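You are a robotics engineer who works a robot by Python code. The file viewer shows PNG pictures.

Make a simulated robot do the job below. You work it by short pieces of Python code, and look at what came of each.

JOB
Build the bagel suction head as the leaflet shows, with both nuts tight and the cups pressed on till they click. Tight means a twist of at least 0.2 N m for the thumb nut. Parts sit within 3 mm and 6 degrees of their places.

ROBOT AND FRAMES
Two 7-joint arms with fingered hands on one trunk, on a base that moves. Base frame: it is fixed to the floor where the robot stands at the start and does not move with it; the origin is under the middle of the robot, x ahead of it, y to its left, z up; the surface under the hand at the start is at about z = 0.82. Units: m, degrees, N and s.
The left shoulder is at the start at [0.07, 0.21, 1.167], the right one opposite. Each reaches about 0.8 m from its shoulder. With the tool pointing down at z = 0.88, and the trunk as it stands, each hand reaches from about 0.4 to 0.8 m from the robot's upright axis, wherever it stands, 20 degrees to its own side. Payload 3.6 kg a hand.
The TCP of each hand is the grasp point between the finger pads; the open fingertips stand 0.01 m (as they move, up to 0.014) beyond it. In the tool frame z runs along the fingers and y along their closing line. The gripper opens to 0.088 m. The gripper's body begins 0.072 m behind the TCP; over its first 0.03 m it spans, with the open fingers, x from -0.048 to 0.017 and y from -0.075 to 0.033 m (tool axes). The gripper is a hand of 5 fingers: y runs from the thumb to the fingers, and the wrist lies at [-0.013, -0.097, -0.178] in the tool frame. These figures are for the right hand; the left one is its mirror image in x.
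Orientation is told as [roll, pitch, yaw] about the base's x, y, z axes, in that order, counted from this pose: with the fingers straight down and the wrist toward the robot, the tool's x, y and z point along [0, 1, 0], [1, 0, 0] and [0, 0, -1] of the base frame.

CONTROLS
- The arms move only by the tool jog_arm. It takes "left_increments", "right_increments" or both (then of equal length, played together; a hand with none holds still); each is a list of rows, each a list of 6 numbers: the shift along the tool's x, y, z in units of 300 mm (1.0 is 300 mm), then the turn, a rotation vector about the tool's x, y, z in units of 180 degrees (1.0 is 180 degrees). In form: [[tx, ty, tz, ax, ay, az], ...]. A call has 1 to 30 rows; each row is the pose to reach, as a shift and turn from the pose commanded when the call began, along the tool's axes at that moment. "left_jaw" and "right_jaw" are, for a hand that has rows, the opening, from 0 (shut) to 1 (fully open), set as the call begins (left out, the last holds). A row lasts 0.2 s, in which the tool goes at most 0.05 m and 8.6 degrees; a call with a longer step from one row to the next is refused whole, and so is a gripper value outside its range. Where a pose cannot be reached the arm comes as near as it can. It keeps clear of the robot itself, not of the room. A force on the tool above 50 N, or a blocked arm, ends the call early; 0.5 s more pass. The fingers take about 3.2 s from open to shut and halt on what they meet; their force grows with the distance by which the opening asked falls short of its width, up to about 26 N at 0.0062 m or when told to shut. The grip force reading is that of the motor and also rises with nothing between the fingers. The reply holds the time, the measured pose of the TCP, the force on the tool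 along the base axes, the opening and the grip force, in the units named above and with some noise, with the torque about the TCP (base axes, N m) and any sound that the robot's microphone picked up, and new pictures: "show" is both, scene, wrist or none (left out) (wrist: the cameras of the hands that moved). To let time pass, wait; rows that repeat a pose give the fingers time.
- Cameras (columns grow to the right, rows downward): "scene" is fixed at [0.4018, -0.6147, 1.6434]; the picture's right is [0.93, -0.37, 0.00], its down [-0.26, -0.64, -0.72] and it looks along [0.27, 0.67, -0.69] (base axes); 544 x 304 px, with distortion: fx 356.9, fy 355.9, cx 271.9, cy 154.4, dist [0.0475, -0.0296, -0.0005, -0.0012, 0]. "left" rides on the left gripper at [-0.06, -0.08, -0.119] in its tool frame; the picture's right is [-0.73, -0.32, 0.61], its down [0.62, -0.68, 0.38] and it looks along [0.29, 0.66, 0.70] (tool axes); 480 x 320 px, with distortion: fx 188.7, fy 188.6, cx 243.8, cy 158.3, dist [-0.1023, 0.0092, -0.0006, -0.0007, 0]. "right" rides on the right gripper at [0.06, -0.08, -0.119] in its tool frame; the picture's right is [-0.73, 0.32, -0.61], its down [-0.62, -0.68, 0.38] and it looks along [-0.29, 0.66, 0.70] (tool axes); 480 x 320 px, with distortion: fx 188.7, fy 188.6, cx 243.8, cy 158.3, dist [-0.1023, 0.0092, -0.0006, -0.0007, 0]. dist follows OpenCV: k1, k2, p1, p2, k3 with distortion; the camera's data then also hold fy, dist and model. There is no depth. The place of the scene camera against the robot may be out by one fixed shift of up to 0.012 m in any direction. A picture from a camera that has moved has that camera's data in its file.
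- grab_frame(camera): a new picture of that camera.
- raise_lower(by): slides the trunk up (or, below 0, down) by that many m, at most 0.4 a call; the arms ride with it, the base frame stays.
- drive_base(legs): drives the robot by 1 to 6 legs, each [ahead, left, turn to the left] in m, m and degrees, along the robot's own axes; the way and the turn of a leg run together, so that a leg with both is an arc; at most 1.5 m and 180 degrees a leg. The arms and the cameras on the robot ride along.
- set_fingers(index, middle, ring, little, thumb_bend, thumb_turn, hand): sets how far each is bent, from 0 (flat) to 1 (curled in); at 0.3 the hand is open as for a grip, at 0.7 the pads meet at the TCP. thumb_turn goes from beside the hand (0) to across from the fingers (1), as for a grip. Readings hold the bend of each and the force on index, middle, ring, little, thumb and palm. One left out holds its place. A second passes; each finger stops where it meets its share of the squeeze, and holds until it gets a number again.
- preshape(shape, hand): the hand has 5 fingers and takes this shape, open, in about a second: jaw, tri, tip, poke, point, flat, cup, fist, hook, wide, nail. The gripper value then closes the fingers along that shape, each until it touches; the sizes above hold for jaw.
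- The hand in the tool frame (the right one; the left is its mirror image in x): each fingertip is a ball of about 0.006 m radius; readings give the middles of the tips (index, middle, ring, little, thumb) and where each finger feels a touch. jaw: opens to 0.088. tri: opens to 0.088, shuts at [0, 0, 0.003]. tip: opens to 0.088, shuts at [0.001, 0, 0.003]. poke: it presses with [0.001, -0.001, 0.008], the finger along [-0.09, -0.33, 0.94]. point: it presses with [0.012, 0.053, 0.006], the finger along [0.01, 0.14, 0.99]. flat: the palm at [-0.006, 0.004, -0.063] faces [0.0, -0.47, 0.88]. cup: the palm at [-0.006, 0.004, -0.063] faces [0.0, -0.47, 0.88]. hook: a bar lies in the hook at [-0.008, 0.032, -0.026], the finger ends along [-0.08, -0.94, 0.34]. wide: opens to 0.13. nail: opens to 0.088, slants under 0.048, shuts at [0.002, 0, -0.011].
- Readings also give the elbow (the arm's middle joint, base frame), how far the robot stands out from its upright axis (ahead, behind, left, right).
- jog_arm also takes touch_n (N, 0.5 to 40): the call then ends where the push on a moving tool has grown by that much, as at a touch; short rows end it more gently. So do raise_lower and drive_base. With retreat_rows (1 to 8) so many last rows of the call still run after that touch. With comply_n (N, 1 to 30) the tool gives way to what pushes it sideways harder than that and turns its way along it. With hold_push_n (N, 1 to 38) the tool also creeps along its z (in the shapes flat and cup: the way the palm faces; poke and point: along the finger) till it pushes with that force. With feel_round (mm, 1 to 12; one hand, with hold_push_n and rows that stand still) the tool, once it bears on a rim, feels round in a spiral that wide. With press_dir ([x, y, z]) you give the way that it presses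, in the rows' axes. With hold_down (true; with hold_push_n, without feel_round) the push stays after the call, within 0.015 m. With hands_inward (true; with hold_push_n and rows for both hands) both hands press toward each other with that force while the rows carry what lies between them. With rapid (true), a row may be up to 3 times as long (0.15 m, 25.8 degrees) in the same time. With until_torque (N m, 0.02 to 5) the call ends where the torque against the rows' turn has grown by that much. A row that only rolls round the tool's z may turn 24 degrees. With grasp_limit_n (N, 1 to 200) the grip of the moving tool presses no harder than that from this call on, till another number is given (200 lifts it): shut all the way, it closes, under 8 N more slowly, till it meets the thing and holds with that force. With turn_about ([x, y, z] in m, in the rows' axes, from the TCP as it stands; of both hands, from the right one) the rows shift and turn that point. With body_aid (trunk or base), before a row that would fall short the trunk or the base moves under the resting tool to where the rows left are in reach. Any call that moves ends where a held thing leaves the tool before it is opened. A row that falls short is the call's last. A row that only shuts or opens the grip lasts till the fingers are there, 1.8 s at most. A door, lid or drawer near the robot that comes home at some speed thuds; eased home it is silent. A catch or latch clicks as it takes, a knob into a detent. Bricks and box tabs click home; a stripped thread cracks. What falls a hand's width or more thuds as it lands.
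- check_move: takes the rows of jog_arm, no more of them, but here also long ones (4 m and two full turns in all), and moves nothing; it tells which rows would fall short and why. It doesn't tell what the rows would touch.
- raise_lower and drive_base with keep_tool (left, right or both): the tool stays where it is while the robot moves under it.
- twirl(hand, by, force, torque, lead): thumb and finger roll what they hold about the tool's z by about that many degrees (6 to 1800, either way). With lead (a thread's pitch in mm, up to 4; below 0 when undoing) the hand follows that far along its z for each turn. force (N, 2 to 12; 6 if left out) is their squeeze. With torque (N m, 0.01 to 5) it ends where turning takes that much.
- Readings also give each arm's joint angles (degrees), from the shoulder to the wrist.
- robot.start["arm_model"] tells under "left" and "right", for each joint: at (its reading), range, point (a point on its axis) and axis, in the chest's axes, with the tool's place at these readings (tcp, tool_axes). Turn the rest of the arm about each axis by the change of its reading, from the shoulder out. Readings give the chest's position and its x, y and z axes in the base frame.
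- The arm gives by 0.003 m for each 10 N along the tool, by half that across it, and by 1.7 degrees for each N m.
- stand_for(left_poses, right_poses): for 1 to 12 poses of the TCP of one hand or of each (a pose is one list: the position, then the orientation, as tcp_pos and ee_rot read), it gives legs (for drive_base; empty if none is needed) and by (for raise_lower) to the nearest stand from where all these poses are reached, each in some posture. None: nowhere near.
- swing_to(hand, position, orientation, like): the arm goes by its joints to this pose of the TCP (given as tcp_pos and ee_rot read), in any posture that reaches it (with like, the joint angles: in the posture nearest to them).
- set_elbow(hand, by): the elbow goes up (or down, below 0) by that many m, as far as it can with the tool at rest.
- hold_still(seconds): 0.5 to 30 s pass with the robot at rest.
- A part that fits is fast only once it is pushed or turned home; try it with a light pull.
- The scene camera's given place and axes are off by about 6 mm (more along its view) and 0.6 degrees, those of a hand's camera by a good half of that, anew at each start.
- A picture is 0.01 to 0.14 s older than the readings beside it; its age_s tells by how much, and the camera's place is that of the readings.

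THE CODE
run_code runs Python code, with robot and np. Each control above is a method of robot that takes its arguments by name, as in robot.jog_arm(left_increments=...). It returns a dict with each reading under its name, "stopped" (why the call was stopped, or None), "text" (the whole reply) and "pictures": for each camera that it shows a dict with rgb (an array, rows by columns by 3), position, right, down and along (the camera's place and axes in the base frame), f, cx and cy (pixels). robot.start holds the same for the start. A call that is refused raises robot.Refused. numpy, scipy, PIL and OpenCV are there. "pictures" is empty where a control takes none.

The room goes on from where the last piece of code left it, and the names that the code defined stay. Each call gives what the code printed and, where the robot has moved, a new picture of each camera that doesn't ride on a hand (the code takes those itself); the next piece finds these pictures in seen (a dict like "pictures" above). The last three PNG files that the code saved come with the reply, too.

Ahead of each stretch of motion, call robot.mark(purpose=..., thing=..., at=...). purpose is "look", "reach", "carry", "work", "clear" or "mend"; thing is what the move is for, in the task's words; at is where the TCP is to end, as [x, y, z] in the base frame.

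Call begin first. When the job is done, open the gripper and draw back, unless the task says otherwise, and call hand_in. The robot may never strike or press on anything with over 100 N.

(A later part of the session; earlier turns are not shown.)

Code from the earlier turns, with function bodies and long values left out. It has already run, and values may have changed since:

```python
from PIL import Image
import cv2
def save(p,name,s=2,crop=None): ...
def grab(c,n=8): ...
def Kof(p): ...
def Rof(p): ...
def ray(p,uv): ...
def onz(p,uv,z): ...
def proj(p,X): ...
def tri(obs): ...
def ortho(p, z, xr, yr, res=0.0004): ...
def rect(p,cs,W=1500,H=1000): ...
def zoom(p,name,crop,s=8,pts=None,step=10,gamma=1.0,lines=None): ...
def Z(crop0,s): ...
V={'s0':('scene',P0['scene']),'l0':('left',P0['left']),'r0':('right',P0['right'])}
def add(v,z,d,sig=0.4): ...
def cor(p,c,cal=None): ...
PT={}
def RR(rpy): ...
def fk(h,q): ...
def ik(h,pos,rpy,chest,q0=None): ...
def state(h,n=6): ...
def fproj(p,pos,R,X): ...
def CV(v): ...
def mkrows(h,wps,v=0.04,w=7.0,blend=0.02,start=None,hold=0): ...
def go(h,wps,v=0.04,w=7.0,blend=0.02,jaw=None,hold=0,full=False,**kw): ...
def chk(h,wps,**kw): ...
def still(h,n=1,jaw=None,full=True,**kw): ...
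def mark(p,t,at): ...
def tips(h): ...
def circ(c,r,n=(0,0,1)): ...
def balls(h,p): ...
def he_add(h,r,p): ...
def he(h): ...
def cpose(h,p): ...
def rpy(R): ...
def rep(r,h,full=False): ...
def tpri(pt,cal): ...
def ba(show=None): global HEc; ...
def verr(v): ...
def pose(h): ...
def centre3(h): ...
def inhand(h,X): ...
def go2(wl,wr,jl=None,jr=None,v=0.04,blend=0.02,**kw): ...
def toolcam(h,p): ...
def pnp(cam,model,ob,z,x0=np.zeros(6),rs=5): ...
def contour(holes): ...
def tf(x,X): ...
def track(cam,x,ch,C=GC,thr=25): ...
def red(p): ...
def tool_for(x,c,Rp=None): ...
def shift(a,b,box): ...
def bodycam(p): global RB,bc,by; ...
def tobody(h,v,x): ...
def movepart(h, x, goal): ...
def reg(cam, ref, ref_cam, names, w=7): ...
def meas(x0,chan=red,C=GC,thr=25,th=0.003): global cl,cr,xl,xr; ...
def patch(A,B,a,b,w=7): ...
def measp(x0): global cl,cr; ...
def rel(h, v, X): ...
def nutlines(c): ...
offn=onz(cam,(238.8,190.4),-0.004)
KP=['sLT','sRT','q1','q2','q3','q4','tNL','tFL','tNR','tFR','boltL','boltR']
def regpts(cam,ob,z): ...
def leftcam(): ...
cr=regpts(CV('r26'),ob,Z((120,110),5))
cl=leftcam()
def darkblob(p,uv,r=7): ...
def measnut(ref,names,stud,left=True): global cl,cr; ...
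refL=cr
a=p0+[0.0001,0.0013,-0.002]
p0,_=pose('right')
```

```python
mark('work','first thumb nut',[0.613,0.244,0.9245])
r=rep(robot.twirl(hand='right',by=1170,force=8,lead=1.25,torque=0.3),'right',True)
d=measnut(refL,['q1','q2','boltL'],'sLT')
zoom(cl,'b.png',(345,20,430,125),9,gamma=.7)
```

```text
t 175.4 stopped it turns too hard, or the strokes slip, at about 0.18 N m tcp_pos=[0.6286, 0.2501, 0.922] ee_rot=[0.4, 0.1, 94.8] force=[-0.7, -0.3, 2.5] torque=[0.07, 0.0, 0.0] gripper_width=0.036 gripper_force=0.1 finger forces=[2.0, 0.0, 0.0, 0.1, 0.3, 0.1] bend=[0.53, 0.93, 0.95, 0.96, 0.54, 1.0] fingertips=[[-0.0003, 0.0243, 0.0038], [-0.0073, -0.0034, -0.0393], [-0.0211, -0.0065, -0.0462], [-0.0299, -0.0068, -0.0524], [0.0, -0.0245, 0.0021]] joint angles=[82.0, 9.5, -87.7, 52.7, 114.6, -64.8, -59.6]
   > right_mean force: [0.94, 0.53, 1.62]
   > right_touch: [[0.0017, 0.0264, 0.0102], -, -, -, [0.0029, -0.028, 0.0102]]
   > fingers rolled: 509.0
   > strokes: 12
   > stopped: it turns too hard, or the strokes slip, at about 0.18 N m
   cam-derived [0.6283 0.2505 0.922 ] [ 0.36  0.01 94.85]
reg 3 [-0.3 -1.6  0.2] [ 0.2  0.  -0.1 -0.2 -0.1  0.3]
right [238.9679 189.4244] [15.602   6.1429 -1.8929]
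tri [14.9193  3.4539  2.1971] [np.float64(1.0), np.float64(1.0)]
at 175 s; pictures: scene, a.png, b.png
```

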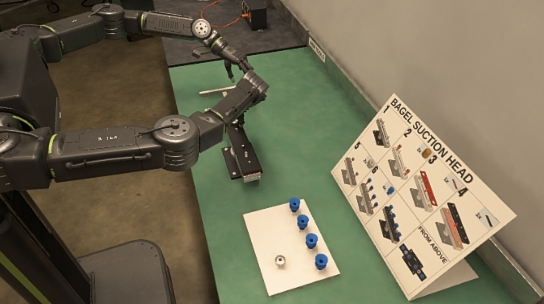

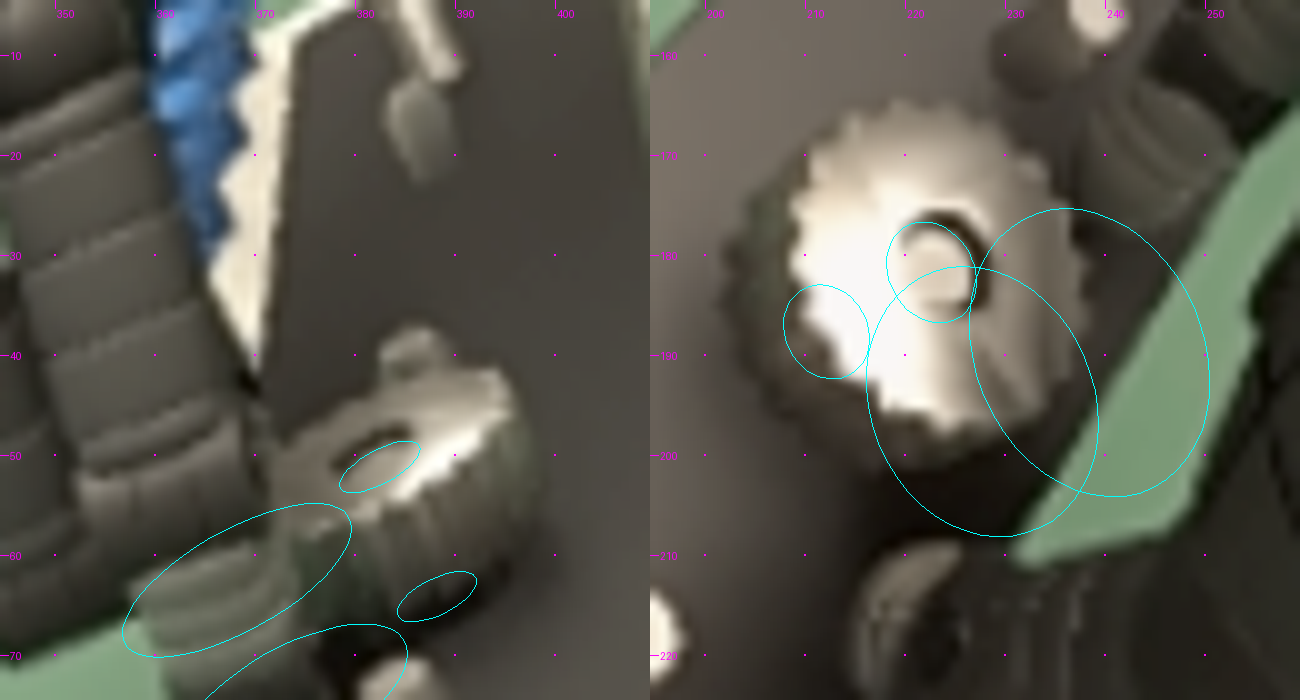

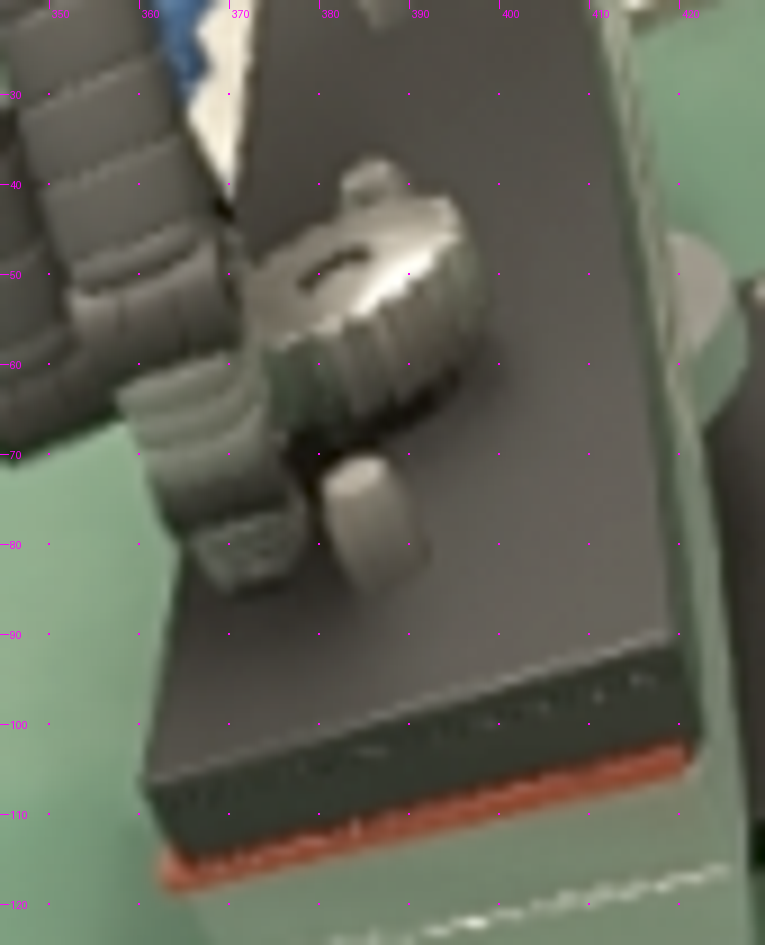

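```python
p0,_=pose('right');o=[0,0,25]
c=PT['sLT']-RR(o)@[-0.0005,-0.001,0]
wps=[([p0[0],p0[1],0.95],None),([c[0],c[1],0.95],o)]
chk('right',wps,v=0.02)
mark('mend','first thumb nut',[c[0],c[1],0.9275])
go('right',wps,v=0.02,blend=0.005)
rep(robot.preshape(shape='tri',hand='right'),'right')
go('right',[([c[0],c[1],0.9275],o)],v=0.008,jaw=0.45,hold=1,full=True)
V['r27']=('right',grab('right'));cam=toolcam('right',V['r27'][1])
zoom(cam,'a.png',(190,145,280,235),10,lines=nutlines([-0.0005,-0.001,-0.0025]))
```

```text
every row is in reach
right fingertips at the last pose, as now bent (base frame): [[0.634, 0.254, 0.946], [0.613, 0.236, 0.988], [0.616, 0.222, 0.995], [0.619, 0.213, 1.001], [0.591, 0.233, 0.946]]
t 178.7 stopped None tcp_pos=[0.6121, 0.2439, 0.9497] ee_rot=[-0.2, -0.2, 24.9] force=[-0.8, -0.3, 0.5] torque=[0.03, -0.01, 0.0] gripper_width=0.0347 gripper_force=0.1
   > right joints allow a turn about the tool's z of: [90.0, -90.0]
   cam-derived [0.6122 0.2445 0.9499] [-0.16 -0.3  25.  ]
t 179.6 stopped None tcp_pos=[0.612, 0.2439, 0.9497] ee_rot=[-0.2, -0.2, 24.9] force=[0.7, 0.0, 0.0] torque=[0.02, -0.02, 0.01] gripper_width=0.0813 gripper_force=0.1
   cam-derived [0.6121 0.2446 0.9499] [-0.19 -0.28 25.02]
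t 181.2 stopped None tcp_pos=[0.6137, 0.2435, 0.9281] ee_rot=[0.0, 0.2, 24.9] force=[-1.0, 0.5, 0.7] torque=[-0.02, -0.02, 0.03] gripper_width=0.0395 gripper_force=0.1 finger forces=[0.0, 0.0, 0.0, 0.1, 0.0, 0.0] bend=[0.52, 0.52, 0.95, 0.96, 0.52, 1.0] fingertips=[[0.0068, 0.0271, 0.0032], [-0.0068, 0.0249, 0.0024], [-0.0209, -0.0053, -0.0471], [-0.0311, -0.0069, -0.0517], [-0.0005, -0.0256, 0.0019]] joint angles=[97.3, 16.6, -110.5, 90.2, 62.7, -49.8, 64.1]
   > right joints allow a turn about the tool's z of: [90.0, -90.0]
   cam-derived [0.6137 0.244  0.9275] [ 0.18  0.18 24.97]
at 181 s; pictures: scene, a.png
```

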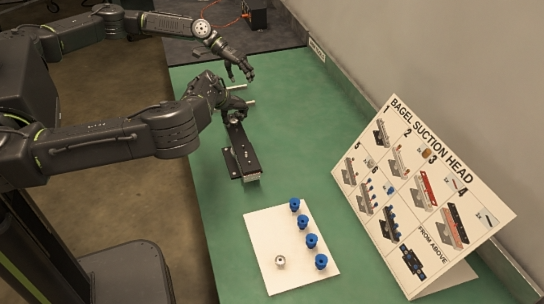

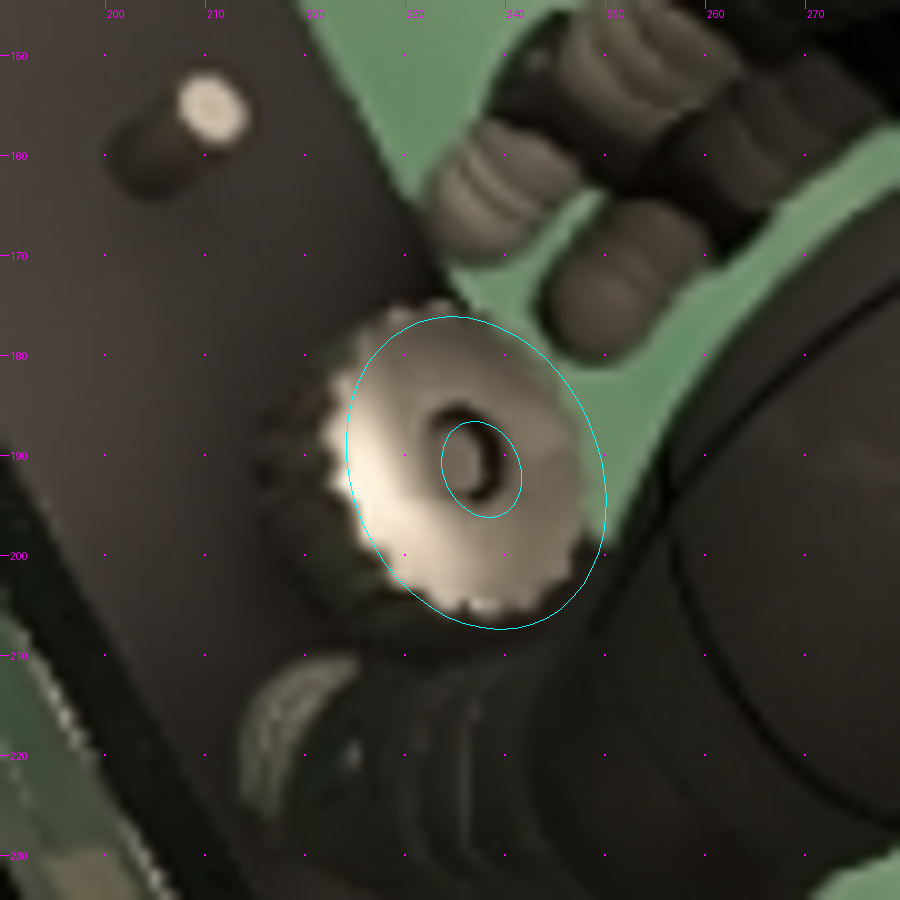

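```python
ax=onz(cam,(235.6,189.7),-0.0023);print(ax)
mark('work','first thumb nut',pose('right')[0])
r=still('right',1,jaw=0,grasp_limit_n=200)
a=zoom(toolcam('right',grab('right')),None,(200,155,270,225),9)
def turn(deg,step,tq,ax):
    rows=[[0,0,0,0,0,float(t)/180] for t in np.arange(step,deg+.01,step)]
    return rep(robot.jog_arm(right_increments=rows,until_torque=tq,turn_about=[float(ax[0]),float(ax[1]),0.]),'right',True)
if r['right_gripper_force']>12: r=turn(48,3,0.3,ax)
b=zoom(toolcam('right',grab('right')),None,(200,155,270,225),9)
Image.fromarray(np.hstack([a,b])).save('a.png')
```

```text
[ 0.0018 -0.0008 -0.0023]
t 182.9 stopped None tcp_pos=[0.6125, 0.2411, 0.9276] ee_rot=[0.1, 0.1, 24.9] force=[1.3, -1.3, 0.9] torque=[0.03, 0.0, -0.06] gripper_width=0.0167 gripper_force=18.4 finger forces=[11.2, 10.2, 0.0, 0.0, 20.3, 0.0] bend=[0.62, 0.64, 0.99, 1.0, 0.6, 1.0] fingertips=[[0.0068, 0.0159, 0.0035], [-0.0085, 0.0138, 0.0029], [-0.0206, -0.006, -0.0514], [-0.0304, -0.0068, -0.0564], [-0.0006, -0.0174, 0.0014]] joint angles=[97.3, 16.6, -110.5, 90.2, 62.6, -49.8, 64.1]
   > right_mean force: [0.36, -0.15, 0.05]
   > right_touch: [[0.0079, 0.0124, 0.0034], [-0.0066, 0.0113, 0.0034], -, -, [-0.0001, -0.0129, 0.0018]]
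   > right joints allow a turn about the tool's z of: [90.0, -90.0]
   cam-derived [0.6132 0.2416 0.9275] [ 0.22  0.22 24.9 ]
t 188.3 stopped None tcp_pos=[0.6121, 0.2322, 0.9264] ee_rot=[-0.2, 0.2, -23.5] force=[-3.9, -19.2, 1.4] torque=[-0.02, -0.05, -0.09] gripper_width=0.007 gripper_force=25.6 finger forces=[12.6, 0.1, 0.0, 0.0, 0.1, 0.0] bend=[0.62, 0.73, 1.0, 1.0, 0.65, 1.0] fingertips=[[0.0106, 0.0134, 0.0034], [-0.0072, 0.0006, -0.0008], [-0.0204, -0.0031, -0.055], [-0.0314, -0.0034, -0.0607], [-0.007, -0.0034, -0.0019]] joint angles=[102.6, 1.5, -117.9, 82.1, 69.6, -74.8, 110.6]
   > right_touch: [[0.0111, 0.0097, 0.0043], -, -, -, -]
   > right joints allow a turn about the tool's z of: [40.0, -140.0]
   cam-derived [0.6119 0.2329 0.9261] [ -0.19   0.3  -23.5 ]
at 188 s; pictures: scene, a.png
```

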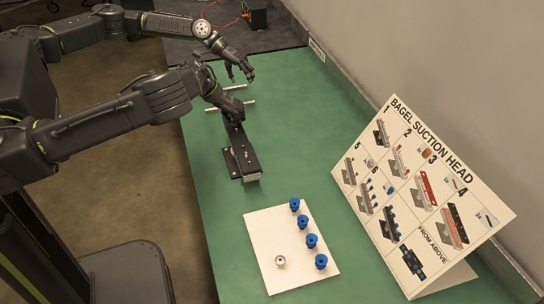

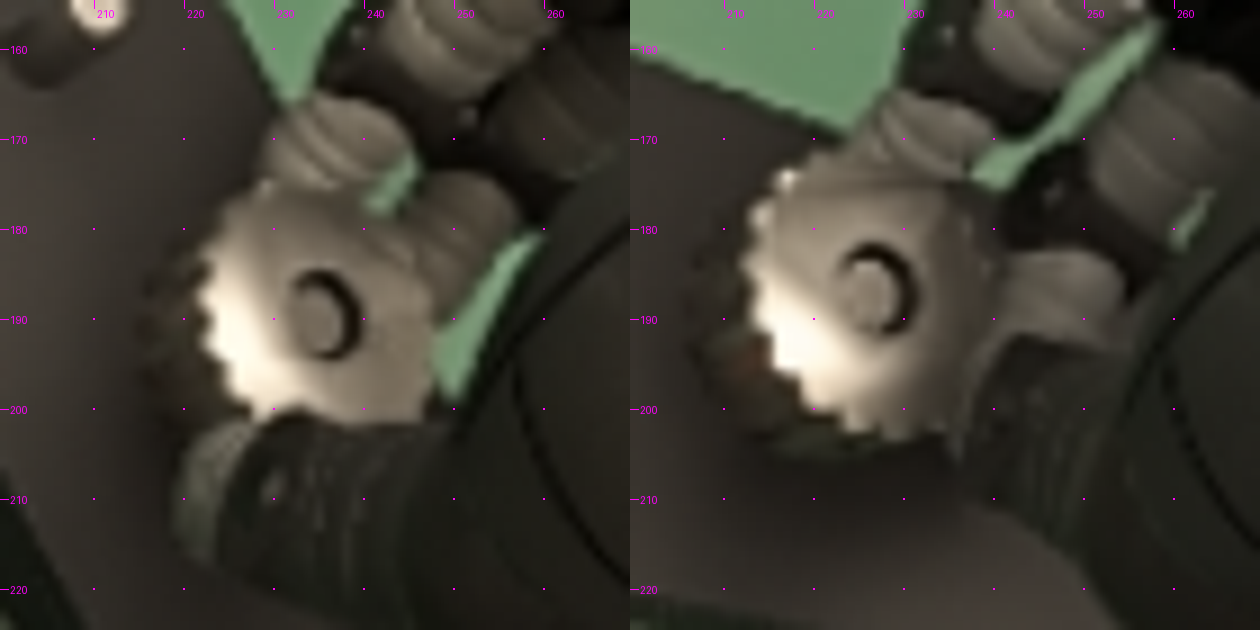

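```python
mark('mend','first thumb nut',pose('right')[0])
r=still('right',1,jaw=0.45)
cam=toolcam('right',grab('right'))
cl0=cl;cl=leftcam()
a=zoom(cam,None,(200,155,270,225),7)
Image.fromarray(np.hstack([a,zoom(cl0,None,(350,20,420,90),7),zoom(cl,None,(350,20,420,90),7)])).save('a.png')
```

```text
t 190.5 stopped None tcp_pos=[0.6107, 0.2377, 0.9267] ee_rot=[-0.2, 0.2, -23.5] force=[-1.3, -0.5, 0.2] torque=[-0.01, 0.0, -0.03] gripper_width=0.0415 gripper_force=0.1 finger forces=[0.0, 0.1, 0.1, 0.0, 0.1, 0.0] bend=[0.52, 0.52, 0.95, 0.96, 0.51, 1.0] fingertips=[[0.0068, 0.0266, 0.0033], [-0.0086, 0.0263, 0.0029], [-0.0215, -0.0052, -0.0463], [-0.031, -0.0067, -0.052], [0.0001, -0.0271, 0.0028]] joint angles=[102.6, 1.8, -117.8, 82.5, 69.5, -74.8, 110.8]
   > right_mean force: [4.56, -4.83, 1.18]
   > right joints allow a turn about the tool's z of: [40.0, -70.0]
   cam-derived [0.6109 0.2368 0.9266] [ -0.26   0.2  -23.55]
at 191 s; pictures: scene, a.png
```

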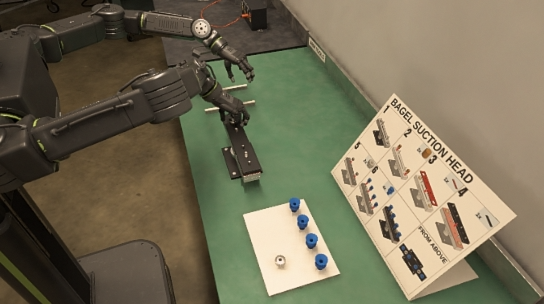

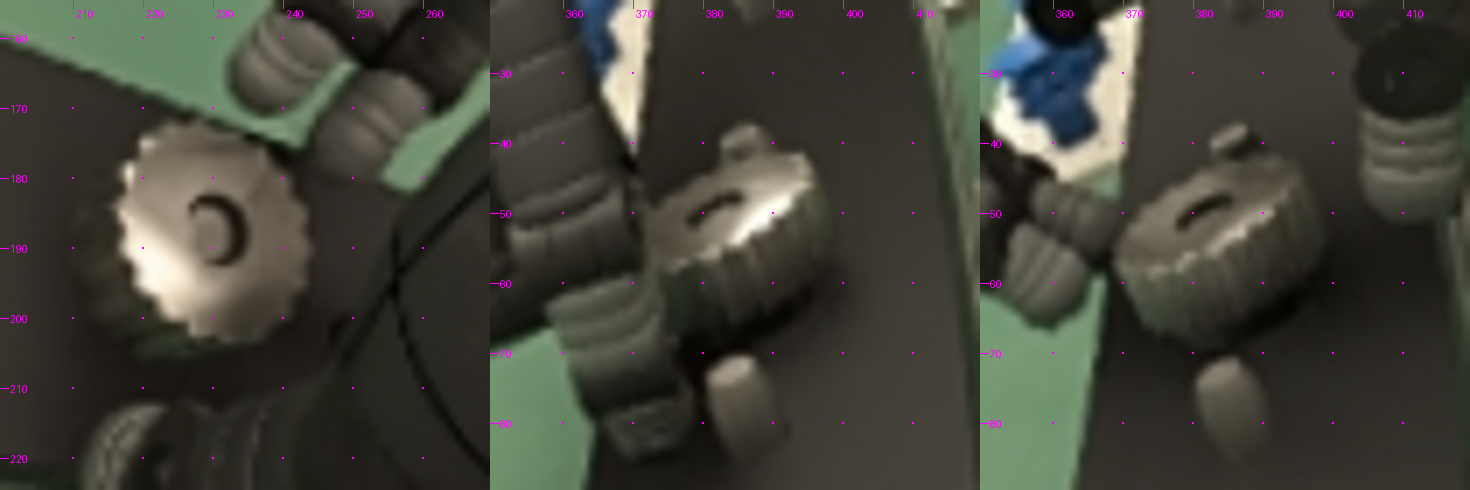

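```python
p0,R=pose('right')
ax=onz(cam,(230.5,187.5),p0[2]-0.9301);print(ax)
nutw=p0+R@ax;print(nutw)
o=[0,0,15];tg=np.r_[(nutw-RR(o)@[0,-0.001,0])[:2],0.927]
go('right',[(tg,o)],hold=1)
cam=toolcam('right',grab('right'))
zoom(cam,'a.png',(190,145,280,235),10,lines=nutlines([0,-0.001,-0.003]))
```

```text
[ 0.0072 -0.0029 -0.0035]
[0.6111 0.2445 0.9301]
t 192.5 stopped None tcp_pos=[0.6125, 0.2508, 0.9289] ee_rot=[0.2, -0.1, 15.4] force=[0.4, -0.8, -0.2] torque=[0.06, 0.02, 0.01] gripper_width=0.041 gripper_force=0.1
   > right joints allow a turn about the tool's z of: [80.0, -100.0]
   cam-derived [0.6125 0.2506 0.9281] [ 0.14 -0.02 15.33]
at 192 s; pictures: scene, a.png
```

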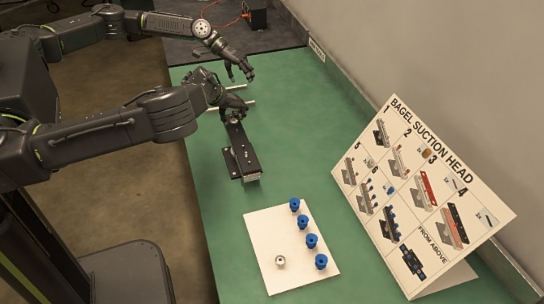

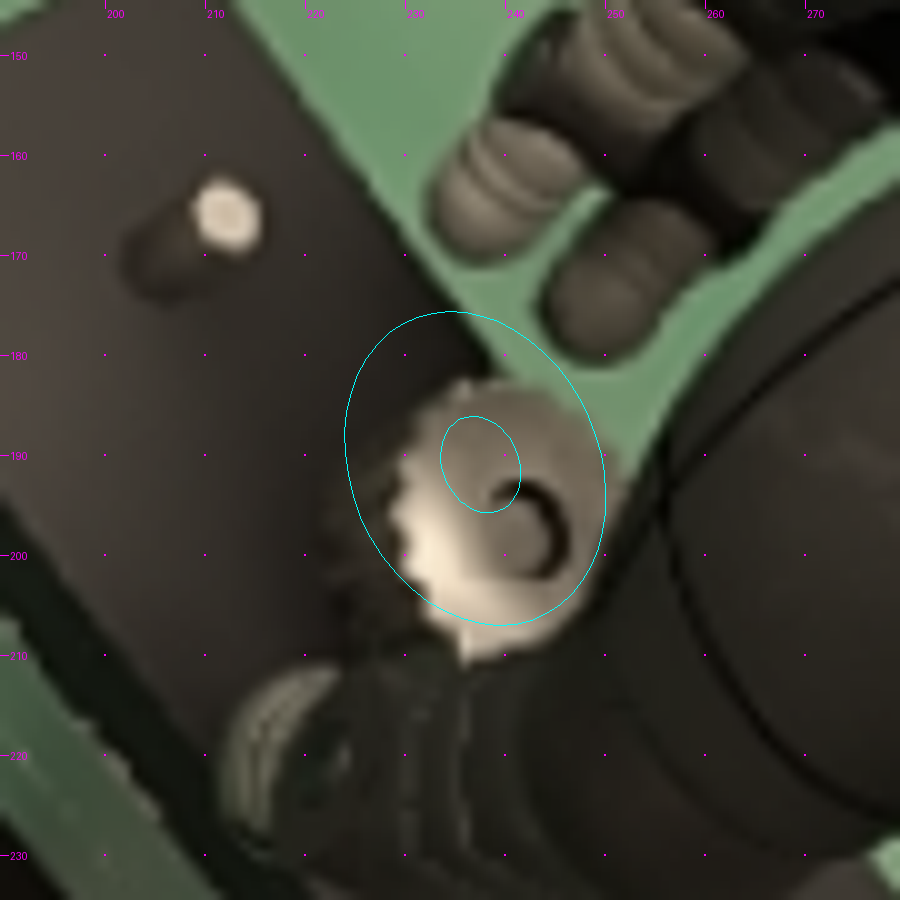

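```python
p0,R=pose('right')
ax=onz(cam,(242.3,197.6),p0[2]-0.9301);print(ax)
nutw=p0+R@ax;print(nutw)
tg=np.r_[(nutw-R@[0,-0.001,0])[:2],0.9272]
go('right',[(tg,None)],hold=1)
cam=toolcam('right',grab('right'))
zoom(cam,'a.png',(190,145,280,235),10,lines=nutlines([0,-0.001,-0.003]))
```

```text
[-0.0068 -0.0028 -0.002 ]
[0.6116 0.2434 0.9301]
t 193.0 stopped None tcp_pos=[0.6135, 0.2431, 0.9266] ee_rot=[0.3, -0.1, 15.4] force=[0.6, -0.1, 0.0] torque=[0.01, -0.01, 0.0] gripper_width=0.041 gripper_force=0.0
   > right joints allow a turn about the tool's z of: [80.0, -100.0]
   cam-derived [0.6131 0.2432 0.9273] [ 0.18 -0.12 15.3 ]
at 193 s; pictures: scene, a.png
```

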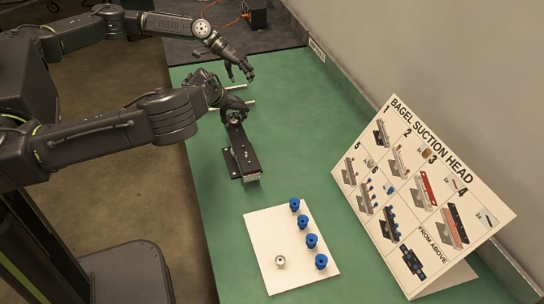

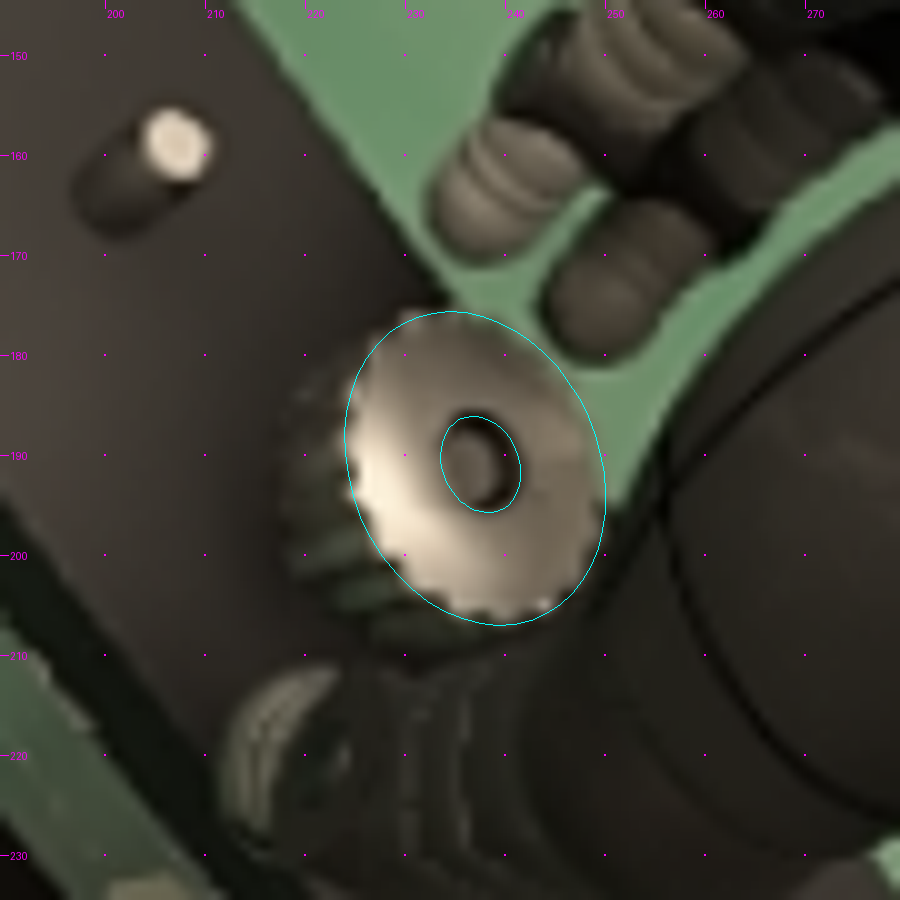

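```python
mark('work','first thumb nut',pose('right')[0])
r=still('right',1,jaw=0)
ims=[]
def snap():
    ims.append(np.vstack([zoom(toolcam('right',grab('right',4)),None,(212,160,262,215),6),zoom(leftcam(),None,(358,28,408,78),6,gamma=.7)]))
snap()
def step(deg):
    r=robot.jog_arm(right_increments=[[0,0,0,0,0,deg/180]]);rep(r,'right',True);snap();return r
for i in range(4):
    r=step(5)
    if r['right_torque'][2]>=0.27 or np.hypot(*r['right_force'][:2])>6 or abs(r['right_fingertips'][4][0])>0.0045: break
Image.fromarray(np.hstack(ims)).save('a.png')
```

```text
t 195.0 stopped None tcp_pos=[0.6125, 0.2453, 0.9265] ee_rot=[0.3, -0.1, 15.5] force=[-2.1, 0.8, -1.0] torque=[0.0, 0.0, 0.13] gripper_width=0.0177 gripper_force=26.0 finger forces=[10.2, 11.4, 0.0, 0.0, 23.4, 0.0] bend=[0.63, 0.63, 0.99, 1.0, 0.6, 1.0] fingertips=[[0.0068, 0.0154, 0.0032], [-0.0096, 0.0144, 0.0031], [-0.0209, -0.0071, -0.0515], [-0.0303, -0.006, -0.0569], [-0.0024, -0.0164, 0.0015]] joint angles=[101.1, 13.0, -115.3, 90.6, 61.6, -52.6, 78.4]
   > right_mean force: [-0.26, -0.08, 0.19]
   > right_touch: [[0.006, 0.0112, 0.0033], [-0.0089, 0.0109, 0.0032], -, -, [-0.0014, -0.0125, 0.0026]]
   > right joints allow a turn about the tool's z of: [80.0, -100.0]
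   cam-derived [0.6113 0.2451 0.9265] [ 0.13 -0.02 15.4 ]
t 195.7 stopped None tcp_pos=[0.6128, 0.2447, 0.9272] ee_rot=[0.1, 0.1, 10.8] force=[-0.7, -0.2, -0.5] torque=[0.03, 0.0, 0.09] gripper_width=0.0172 gripper_force=26.2 finger forces=[11.1, 12.2, 0.1, 0.0, 23.0, 0.0] bend=[0.62, 0.64, 1.0, 1.0, 0.6, 1.0] fingertips=[[0.0068, 0.0154, 0.0032], [-0.0102, 0.013, 0.0034], [-0.0214, -0.0053, -0.0537], [-0.0315, -0.0044, -0.0587], [-0.0024, -0.0164, 0.0015]] joint angles=[101.0, 12.1, -115.0, 90.4, 61.0, -55.9, 83.0]
   > right_touch: [[0.006, 0.0117, 0.0032], [-0.0066, 0.0113, 0.0056], -, -, [-0.0008, -0.0131, 0.0025]]
   > right joints allow a turn about the tool's z of: [70.0, -110.0]
   cam-derived [0.6133 0.2441 0.9272] [ 0.29 -0.12 10.74]
t 196.3 stopped None tcp_pos=[0.6129, 0.2445, 0.927] ee_rot=[0.1, -0.1, 5.8] force=[-2.2, -0.1, -0.5] torque=[0.0, -0.04, 0.1] gripper_width=0.0169 gripper_force=26.1 finger forces=[11.9, 10.5, 0.1, 0.1, 23.3, 0.0] bend=[0.63, 0.64, 1.0, 1.0, 0.6, 1.0] fingertips=[[0.0081, 0.0144, 0.0032], [-0.0102, 0.013, 0.0034], [-0.0212, -0.0059, -0.0551], [-0.0315, -0.0044, -0.0587], [-0.003, -0.0153, 0.0018]] joint angles=[100.7, 10.9, -114.7, 89.7, 60.8, -59.6, 87.5]
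   > right_touch: [[0.0069, 0.0107, 0.0031], [-0.007, 0.011, 0.0054], -, -, [-0.0018, -0.0129, 0.0024]]
   > right joints allow a turn about the tool's z of: [70.0, -110.0]
   cam-derived [0.6124 0.2431 0.9272] [0.11 0.07 5.73]
t 197.1 stopped None tcp_pos=[0.6129, 0.2445, 0.9267] ee_rot=[0.1, 0.1, 0.6] force=[-1.2, 2.1, 0.7] torque=[0.04, -0.01, 0.14] gripper_width=0.0168 gripper_force=25.8 finger forces=[13.0, 10.7, 0.1, 0.0, 22.7, 0.0] bend=[0.63, 0.64, 1.0, 1.0, 0.6, 1.0] fingertips=[[0.0087, 0.0139, 0.0039], [-0.0102, 0.013, 0.0034], [-0.0212, -0.0039, -0.055], [-0.0315, -0.0044, -0.0587], [-0.0041, -0.0159, 0.0022]] joint angles=[100.4, 9.6, -114.3, 88.9, 60.9, -63.2, 92.0]
   > right_touch: [[0.0067, 0.0108, 0.0029], [-0.0081, 0.0095, 0.0027], -, -, [-0.003, -0.0127, 0.0023]]
   > right joints allow a turn about the tool's z of: [60.0, -120.0]
   cam-derived [0.6129 0.2443 0.9266] [0.16 0.07 0.61]
t 197.7 stopped None tcp_pos=[0.613, 0.2443, 0.9268] ee_rot=[0.2, 0.2, -4.3] force=[-0.8, 2.0, -0.1] torque=[-0.01, -0.02, 0.23] gripper_width=0.0162 gripper_force=25.8 finger forces=[16.1, 10.5, 0.1, 0.0, 24.4, 0.1] bend=[0.63, 0.64, 1.0, 1.0, 0.6, 1.0] fingertips=[[0.0076, 0.0144, 0.003], [-0.0102, 0.013, 0.0034], [-0.0212, -0.0039, -0.055], [-0.0315, -0.0044, -0.0587], [-0.0057, -0.016, 0.0016]] joint angles=[100.1, 8.3, -113.9, 87.9, 61.4, -66.6, 95.8]
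   > right_touch: [[0.007, 0.0107, 0.0029], [-0.0087, 0.0102, 0.0026], -, -, [-0.0033, -0.0134, 0.0021]]
   > right joints allow a turn about the tool's z of: [60.0, -120.0]
   cam-derived [0.6125 0.2435 0.9268] [ 0.18  0.08 -4.39]
at 198 s; pictures: scene, a.png
```

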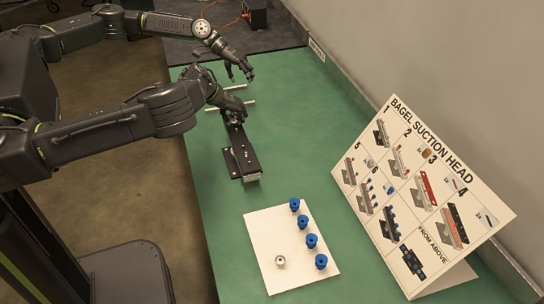

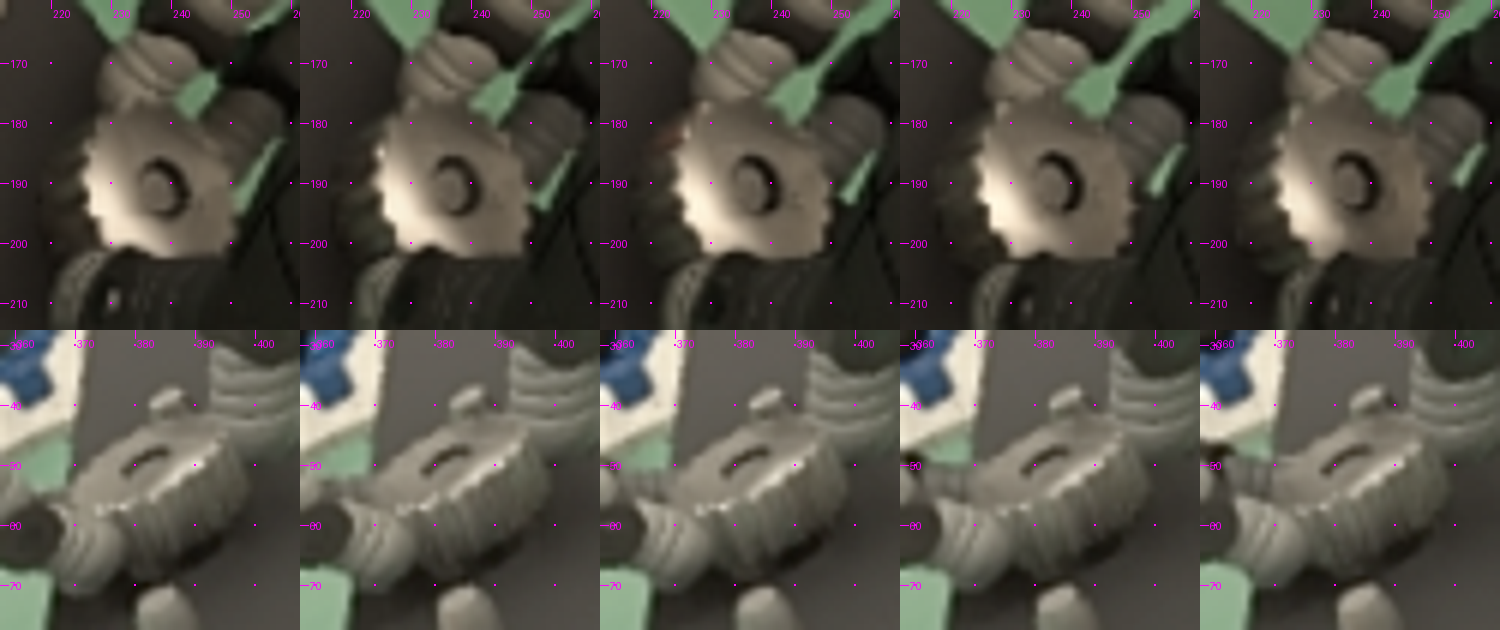

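```python
ims=ims[-1:]
for i in range(3):
    r=step(3)
    if r['right_torque'][2]>=0.28 or np.hypot(*r['right_force'][:2])>7: break
Image.fromarray(np.hstack(ims)).save('a.png')
```

```text
t 198.3 stopped None tcp_pos=[0.613, 0.2444, 0.9268] ee_rot=[0.1, 0.2, -7.0] force=[-0.1, 2.4, -0.6] torque=[0.03, -0.02, 0.26] gripper_width=0.0168 gripper_force=26.1 finger forces=[18.4, 12.2, 0.1, 0.0, 26.7, 0.0] bend=[0.62, 0.64, 1.0, 1.0, 0.6, 1.0] fingertips=[[0.0055, 0.0145, 0.0026], [-0.0102, 0.013, 0.0034], [-0.0212, -0.0039, -0.055], [-0.0315, -0.0044, -0.0587], [-0.0039, -0.016, 0.0023]] joint angles=[101.0, 7.2, -114.9, 87.4, 62.8, -67.4, 98.3]
   > right_touch: [[0.0051, 0.0128, 0.0034], [-0.0078, 0.0099, 0.0044], -, -, [-0.0036, -0.0135, 0.0017]]
   > right joints allow a turn about the tool's z of: [50.0, -120.0]
   cam-derived [0.6134 0.2437 0.9267] [ 0.04  0.08 -7.01]
t 198.9 stopped None tcp_pos=[0.6132, 0.2449, 0.9268] ee_rot=[0.0, 0.1, -9.8] force=[-0.6, 3.2, 0.0] torque=[0.01, -0.02, 0.27] gripper_width=0.0173 gripper_force=26.3 finger forces=[17.1, 12.8, 0.1, 0.0, 25.0, 0.0] bend=[0.63, 0.64, 1.0, 1.0, 0.6, 1.0] fingertips=[[0.0055, 0.0145, 0.0026], [-0.0102, 0.013, 0.0034], [-0.0212, -0.0039, -0.055], [-0.0315, -0.0044, -0.0587], [-0.0009, -0.0163, 0.0023]] joint angles=[100.8, 6.3, -114.7, 86.3, 63.4, -69.3, 100.3]
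   > right_touch: [[0.0045, 0.0118, 0.003], [-0.0089, 0.0105, 0.0029], -, -, [-0.0005, -0.0122, 0.0022]]
   > right joints allow a turn about the tool's z of: [50.0, -130.0]
   cam-derived [0.6133 0.244  0.9261] [ 0.11  0.35 -9.83]
t 199.4 stopped None tcp_pos=[0.6137, 0.2446, 0.9266] ee_rot=[0.0, 0.2, -12.9] force=[1.9, 3.0, 0.3] torque=[-0.01, 0.0, 0.29] gripper_width=0.0173 gripper_force=25.8 finger forces=[17.6, 13.0, 0.0, 0.0, 24.5, 0.0] bend=[0.63, 0.64, 1.0, 1.0, 0.6, 1.0] fingertips=[[0.0055, 0.0145, 0.0026], [-0.0102, 0.013, 0.0034], [-0.0212, -0.0039, -0.055], [-0.0315, -0.0044, -0.0587], [-0.0009, -0.0163, 0.0023]] joint angles=[100.6, 5.4, -114.4, 85.5, 64.0, -71.3, 102.4]
   > right_touch: [[0.004, 0.0116, 0.0031], [-0.0075, 0.0104, 0.0033], -, -, [-0.0009, -0.0132, 0.0016]]
   > right joints allow a turn about the tool's z of: [50.0, -130.0]
   cam-derived [0.6129 0.2444 0.9263] [  0.04   0.25 -12.92]
at 199 s; pictures: scene, a.png
```

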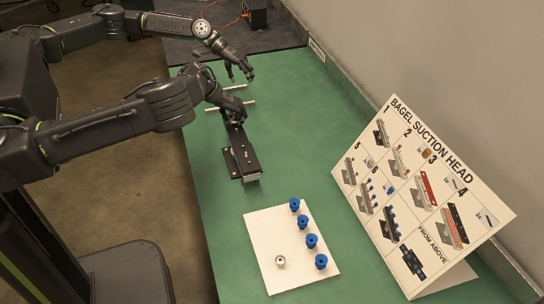

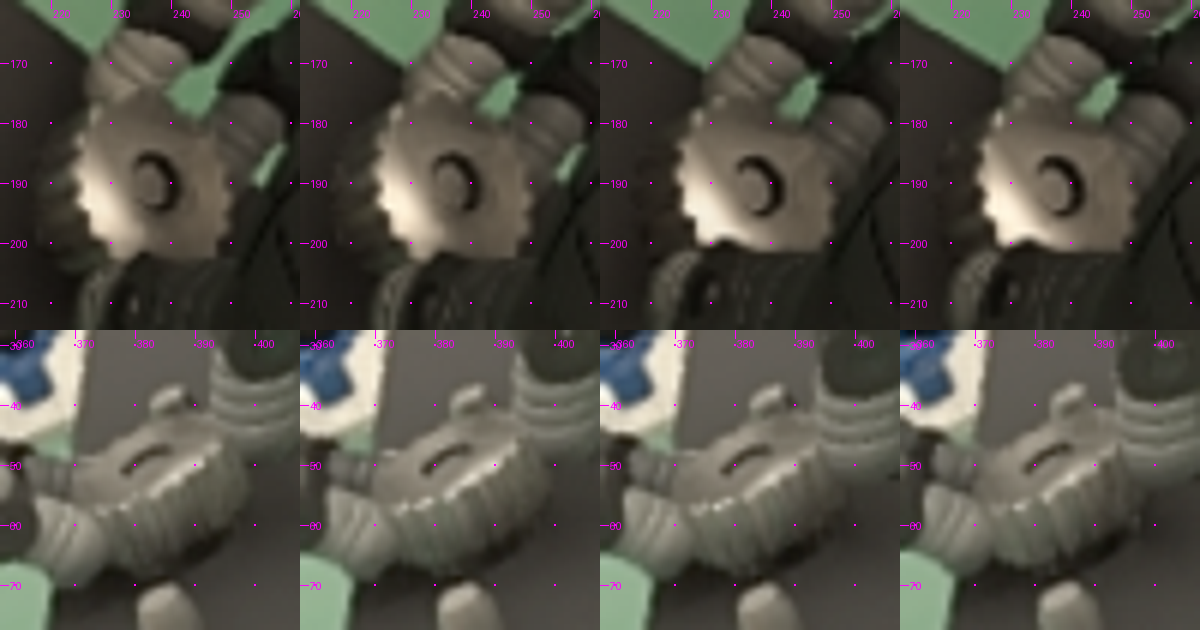

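```python
p0,_=pose('right')
mark('clear','first thumb nut',[p0[0],p0[1],0.965])
still('right',1,jaw=0.45,full=False)
o=[0,0,15];tg=PT['n2']+[0,0,-0.0035]-RR(o)@[0.0002,-0.0005,0]
wps=[([p0[0],p0[1],0.97],None),([0.595,0.0,0.965],o),([tg[0],tg[1],0.885],o)]
chk('right',wps)
mark('reach','second thumb nut',tg)
go('right',wps,blend=0.012)
rep(robot.preshape(shape='tip',hand='right'),'right')
V['r28']=('right',grab('right'));p=CV('r28')
uv=darkblob(p,proj(p,PT['n2']),7);X=onz(p,uv,PT['n2'][2]);print(uv,X,PT['n2'])
zoom(p,'a.png',(170,140,290,260),8,lines=nutlines(X))
```

```text
t 201.2 stopped None tcp_pos=[0.6119, 0.2425, 0.9269] ee_rot=[-0.1, 0.3, -13.5] force=[-0.5, 0.2, -0.7] torque=[-0.02, 0.02, 0.01] gripper_width=0.0398 gripper_force=0.0
   > right_mean force: [0.47, 0.48, 0.04]
   > right joints allow a turn about the tool's z of: [50.0, -130.0]
   cam-derived [0.6122 0.2433 0.9272] [  0.04   0.32 -13.41]
every row is in reach
right fingertips at the last pose, as now bent (base frame): [[0.607, -0.198, 0.881], [0.611, -0.211, 0.881], [0.584, -0.233, 0.93], [0.586, -0.242, 0.937], [0.559, -0.218, 0.881]]
t 205.4 stopped None tcp_pos=[0.5839, -0.2109, 0.884] ee_rot=[-0.1, -0.2, 14.9] force=[0.0, 0.4, 0.5] torque=[-0.02, -0.02, -0.02] gripper_width=0.0398 gripper_force=0.1
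   > right joints allow a turn about the tool's z of: [0.0, 0.0]
   cam-derived [ 0.5844 -0.2101  0.8842] [-0.19 -0.29 14.94]
t 206.3 stopped None tcp_pos=[0.584, -0.2108, 0.884] ee_rot=[-0.1, -0.2, 14.9] force=[-0.1, 0.4, -0.4] torque=[-0.02, 0.01, 0.02] gripper_width=0.08 gripper_force=0.1
   cam-derived [ 0.5844 -0.21    0.8842] [-0.19 -0.3  14.95]
[213.8908 200.7668] [ 0.5862 -0.2099  0.8459] [ 0.5846 -0.2112  0.8459]
at 206 s; pictures: scene, a.png
```

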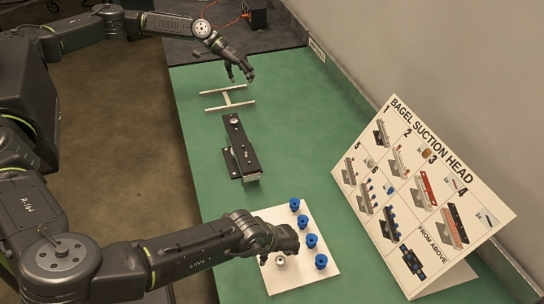

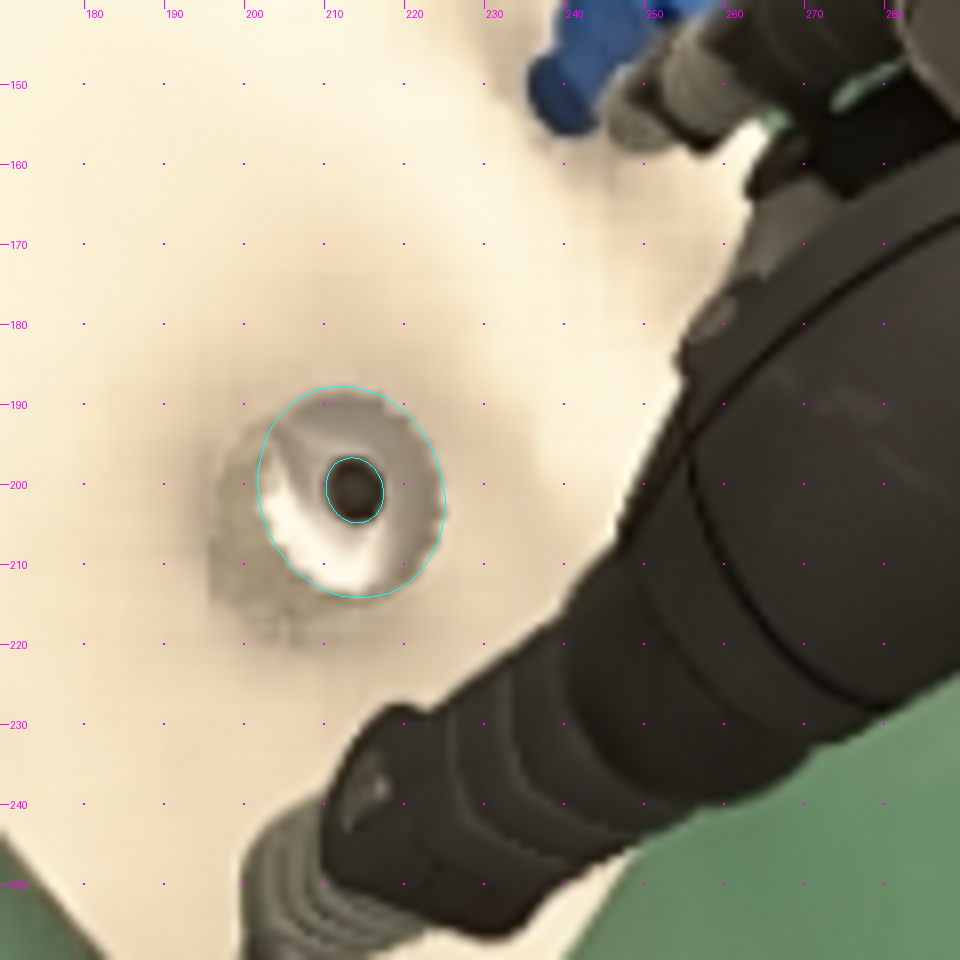

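```python
p0,_=pose('right');tg=np.array([p0[0]+0.0013,p0[1],0.8425])
go('right',[(tg,None)],v=0.012,jaw=0.48,hold=1)
cam=toolcam('right',grab('right'));zt=pose('right')[0][2]-PT['n2'][2]
e=onz(cam,darkblob(cam,(238,190.5),8),zt);print(e)
if abs(e[0]-0.0003)<0.0016 and abs(e[1])<0.003 and -0.006<zt<-0.0015:
    r=still('right',1,jaw=0.14,grasp_limit_n=7.5)
    cam=toolcam('right',grab('right'));offn=onz(cam,darkblob(cam,(238,190.5),8),zt);print(offn)
zoom(cam,'a.png',(190,145,280,235),8,lines=nutlines([0.0004,0,zt]))
```

```text
t 209.9 stopped None tcp_pos=[0.5863, -0.2106, 0.8421] ee_rot=[-0.1, -0.2, 14.9] force=[0.6, 0.4, -0.7] torque=[-0.01, 0.02, 0.02] gripper_width=0.0401 gripper_force=0.1
   > right joints allow a turn about the tool's z of: [0.0, 0.0]
   cam-derived [ 0.5863 -0.2102  0.8426] [-0.05 -0.19 14.9 ]
[-0.0009 -0.0008 -0.0034]
t 211.1 stopped None tcp_pos=[0.5863, -0.2106, 0.842] ee_rot=[-0.1, -0.2, 14.9] force=[-0.6, -0.1, 0.5] torque=[0.0, 0.03, 0.01] gripper_width=0.0244 gripper_force=7.2 finger forces=[6.5, 0.1, 0.0, 0.0, 6.5, 0.0] bend=[0.59, 0.97, 0.98, 0.99, 0.6, 1.0] fingertips=[[0.0, 0.0169, 0.003], [-0.0065, -0.0029, -0.0453], [-0.0214, -0.0057, -0.05], [-0.0303, -0.0069, -0.055], [0.0005, -0.0171, 0.0019]] joint angles=[93.2, 71.0, -121.3, 87.0, 92.1, -24.4, 0.7]
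   > right_mean force: [0.13, 0.15, 0.1]
   > right_touch: [[0.0004, 0.0136, 0.0039], -, -, -, [0.0004, -0.0119, 0.0016]]
   > right joints allow a turn about the tool's z of: [0.0, 0.0]
   cam-derived [ 0.5863 -0.2102  0.8425] [-0.07 -0.19 14.89]
[-0.0009  0.0009 -0.0034]
at 211 s; pictures: scene, a.png
```

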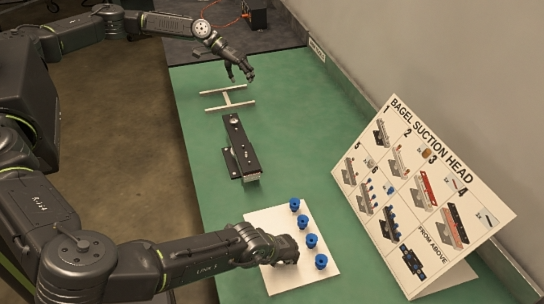

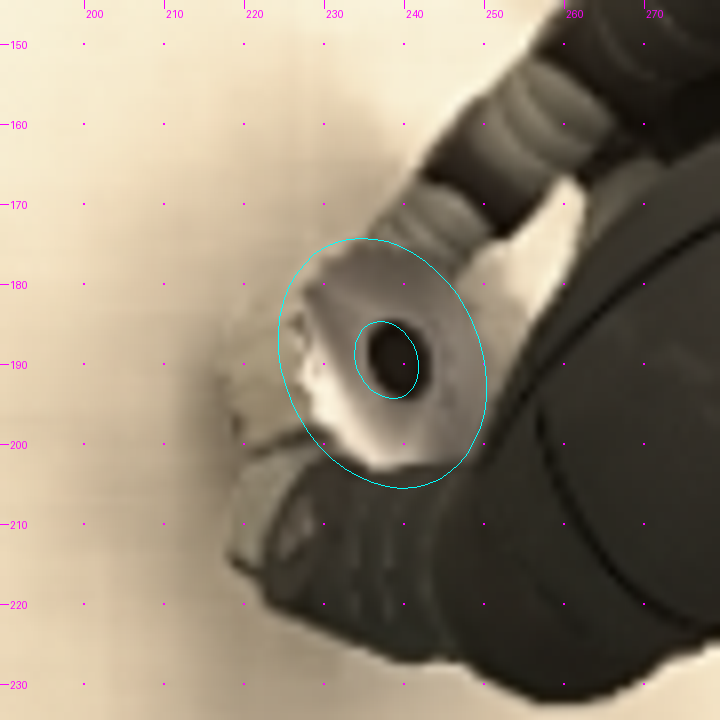

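```python
offn=onz(cam,darkblob(cam,(238,190.5),8),-0.0038)
o=[0,0,15];p0,_=pose('right')
tg=np.r_[(PT['sRT']-RR(o)@offn)[:2],0.947]
wps=[([p0[0],p0[1],0.90],None),([0.595,-0.04,0.965],o),([tg[0],tg[1]-0.005,0.965],o),(tg,o)]
mark('carry','second thumb nut',[tg[0],tg[1],0.931])
go('right',wps,full=True,hold=1,blend=0.015)
V['r29']=('right',grab('right'))
zoom(CV('r29'),'b.png',(120,110,320,310),5,pts=[PT[k] for k in KP],gamma=0.8)
```

```text
t 214.8 stopped None tcp_pos=[0.6004, 0.0922, 0.95] ee_rot=[0.1, -0.2, 15.3] force=[-0.1, -0.4, -0.1] torque=[-0.03, 0.05, 0.02] gripper_width=0.0243 gripper_force=8.0 finger forces=[6.5, 0.1, 0.1, 0.0, 6.6, 0.0] bend=[0.59, 1.0, 1.0, 1.0, 0.6, 1.0] fingertips=[[0.0, 0.0169, 0.003], [-0.0072, -0.0019, -0.0493], [-0.0211, -0.0054, -0.0546], [-0.0307, -0.005, -0.059], [0.0005, -0.0171, 0.0019]] joint angles=[102.3, 41.1, -112.6, 107.3, 59.7, -52.3, 65.3]
   > right_touch: [[-0.0003, 0.0147, 0.0033], -, -, -, [0.0002, -0.0116, 0.0023]]
   > right joints allow a turn about the tool's z of: [100.0, -100.0]
   cam-derived [0.6003 0.0923 0.9498] [ 0.09 -0.28 15.12]
at 215 s; pictures: scene, b.png
```

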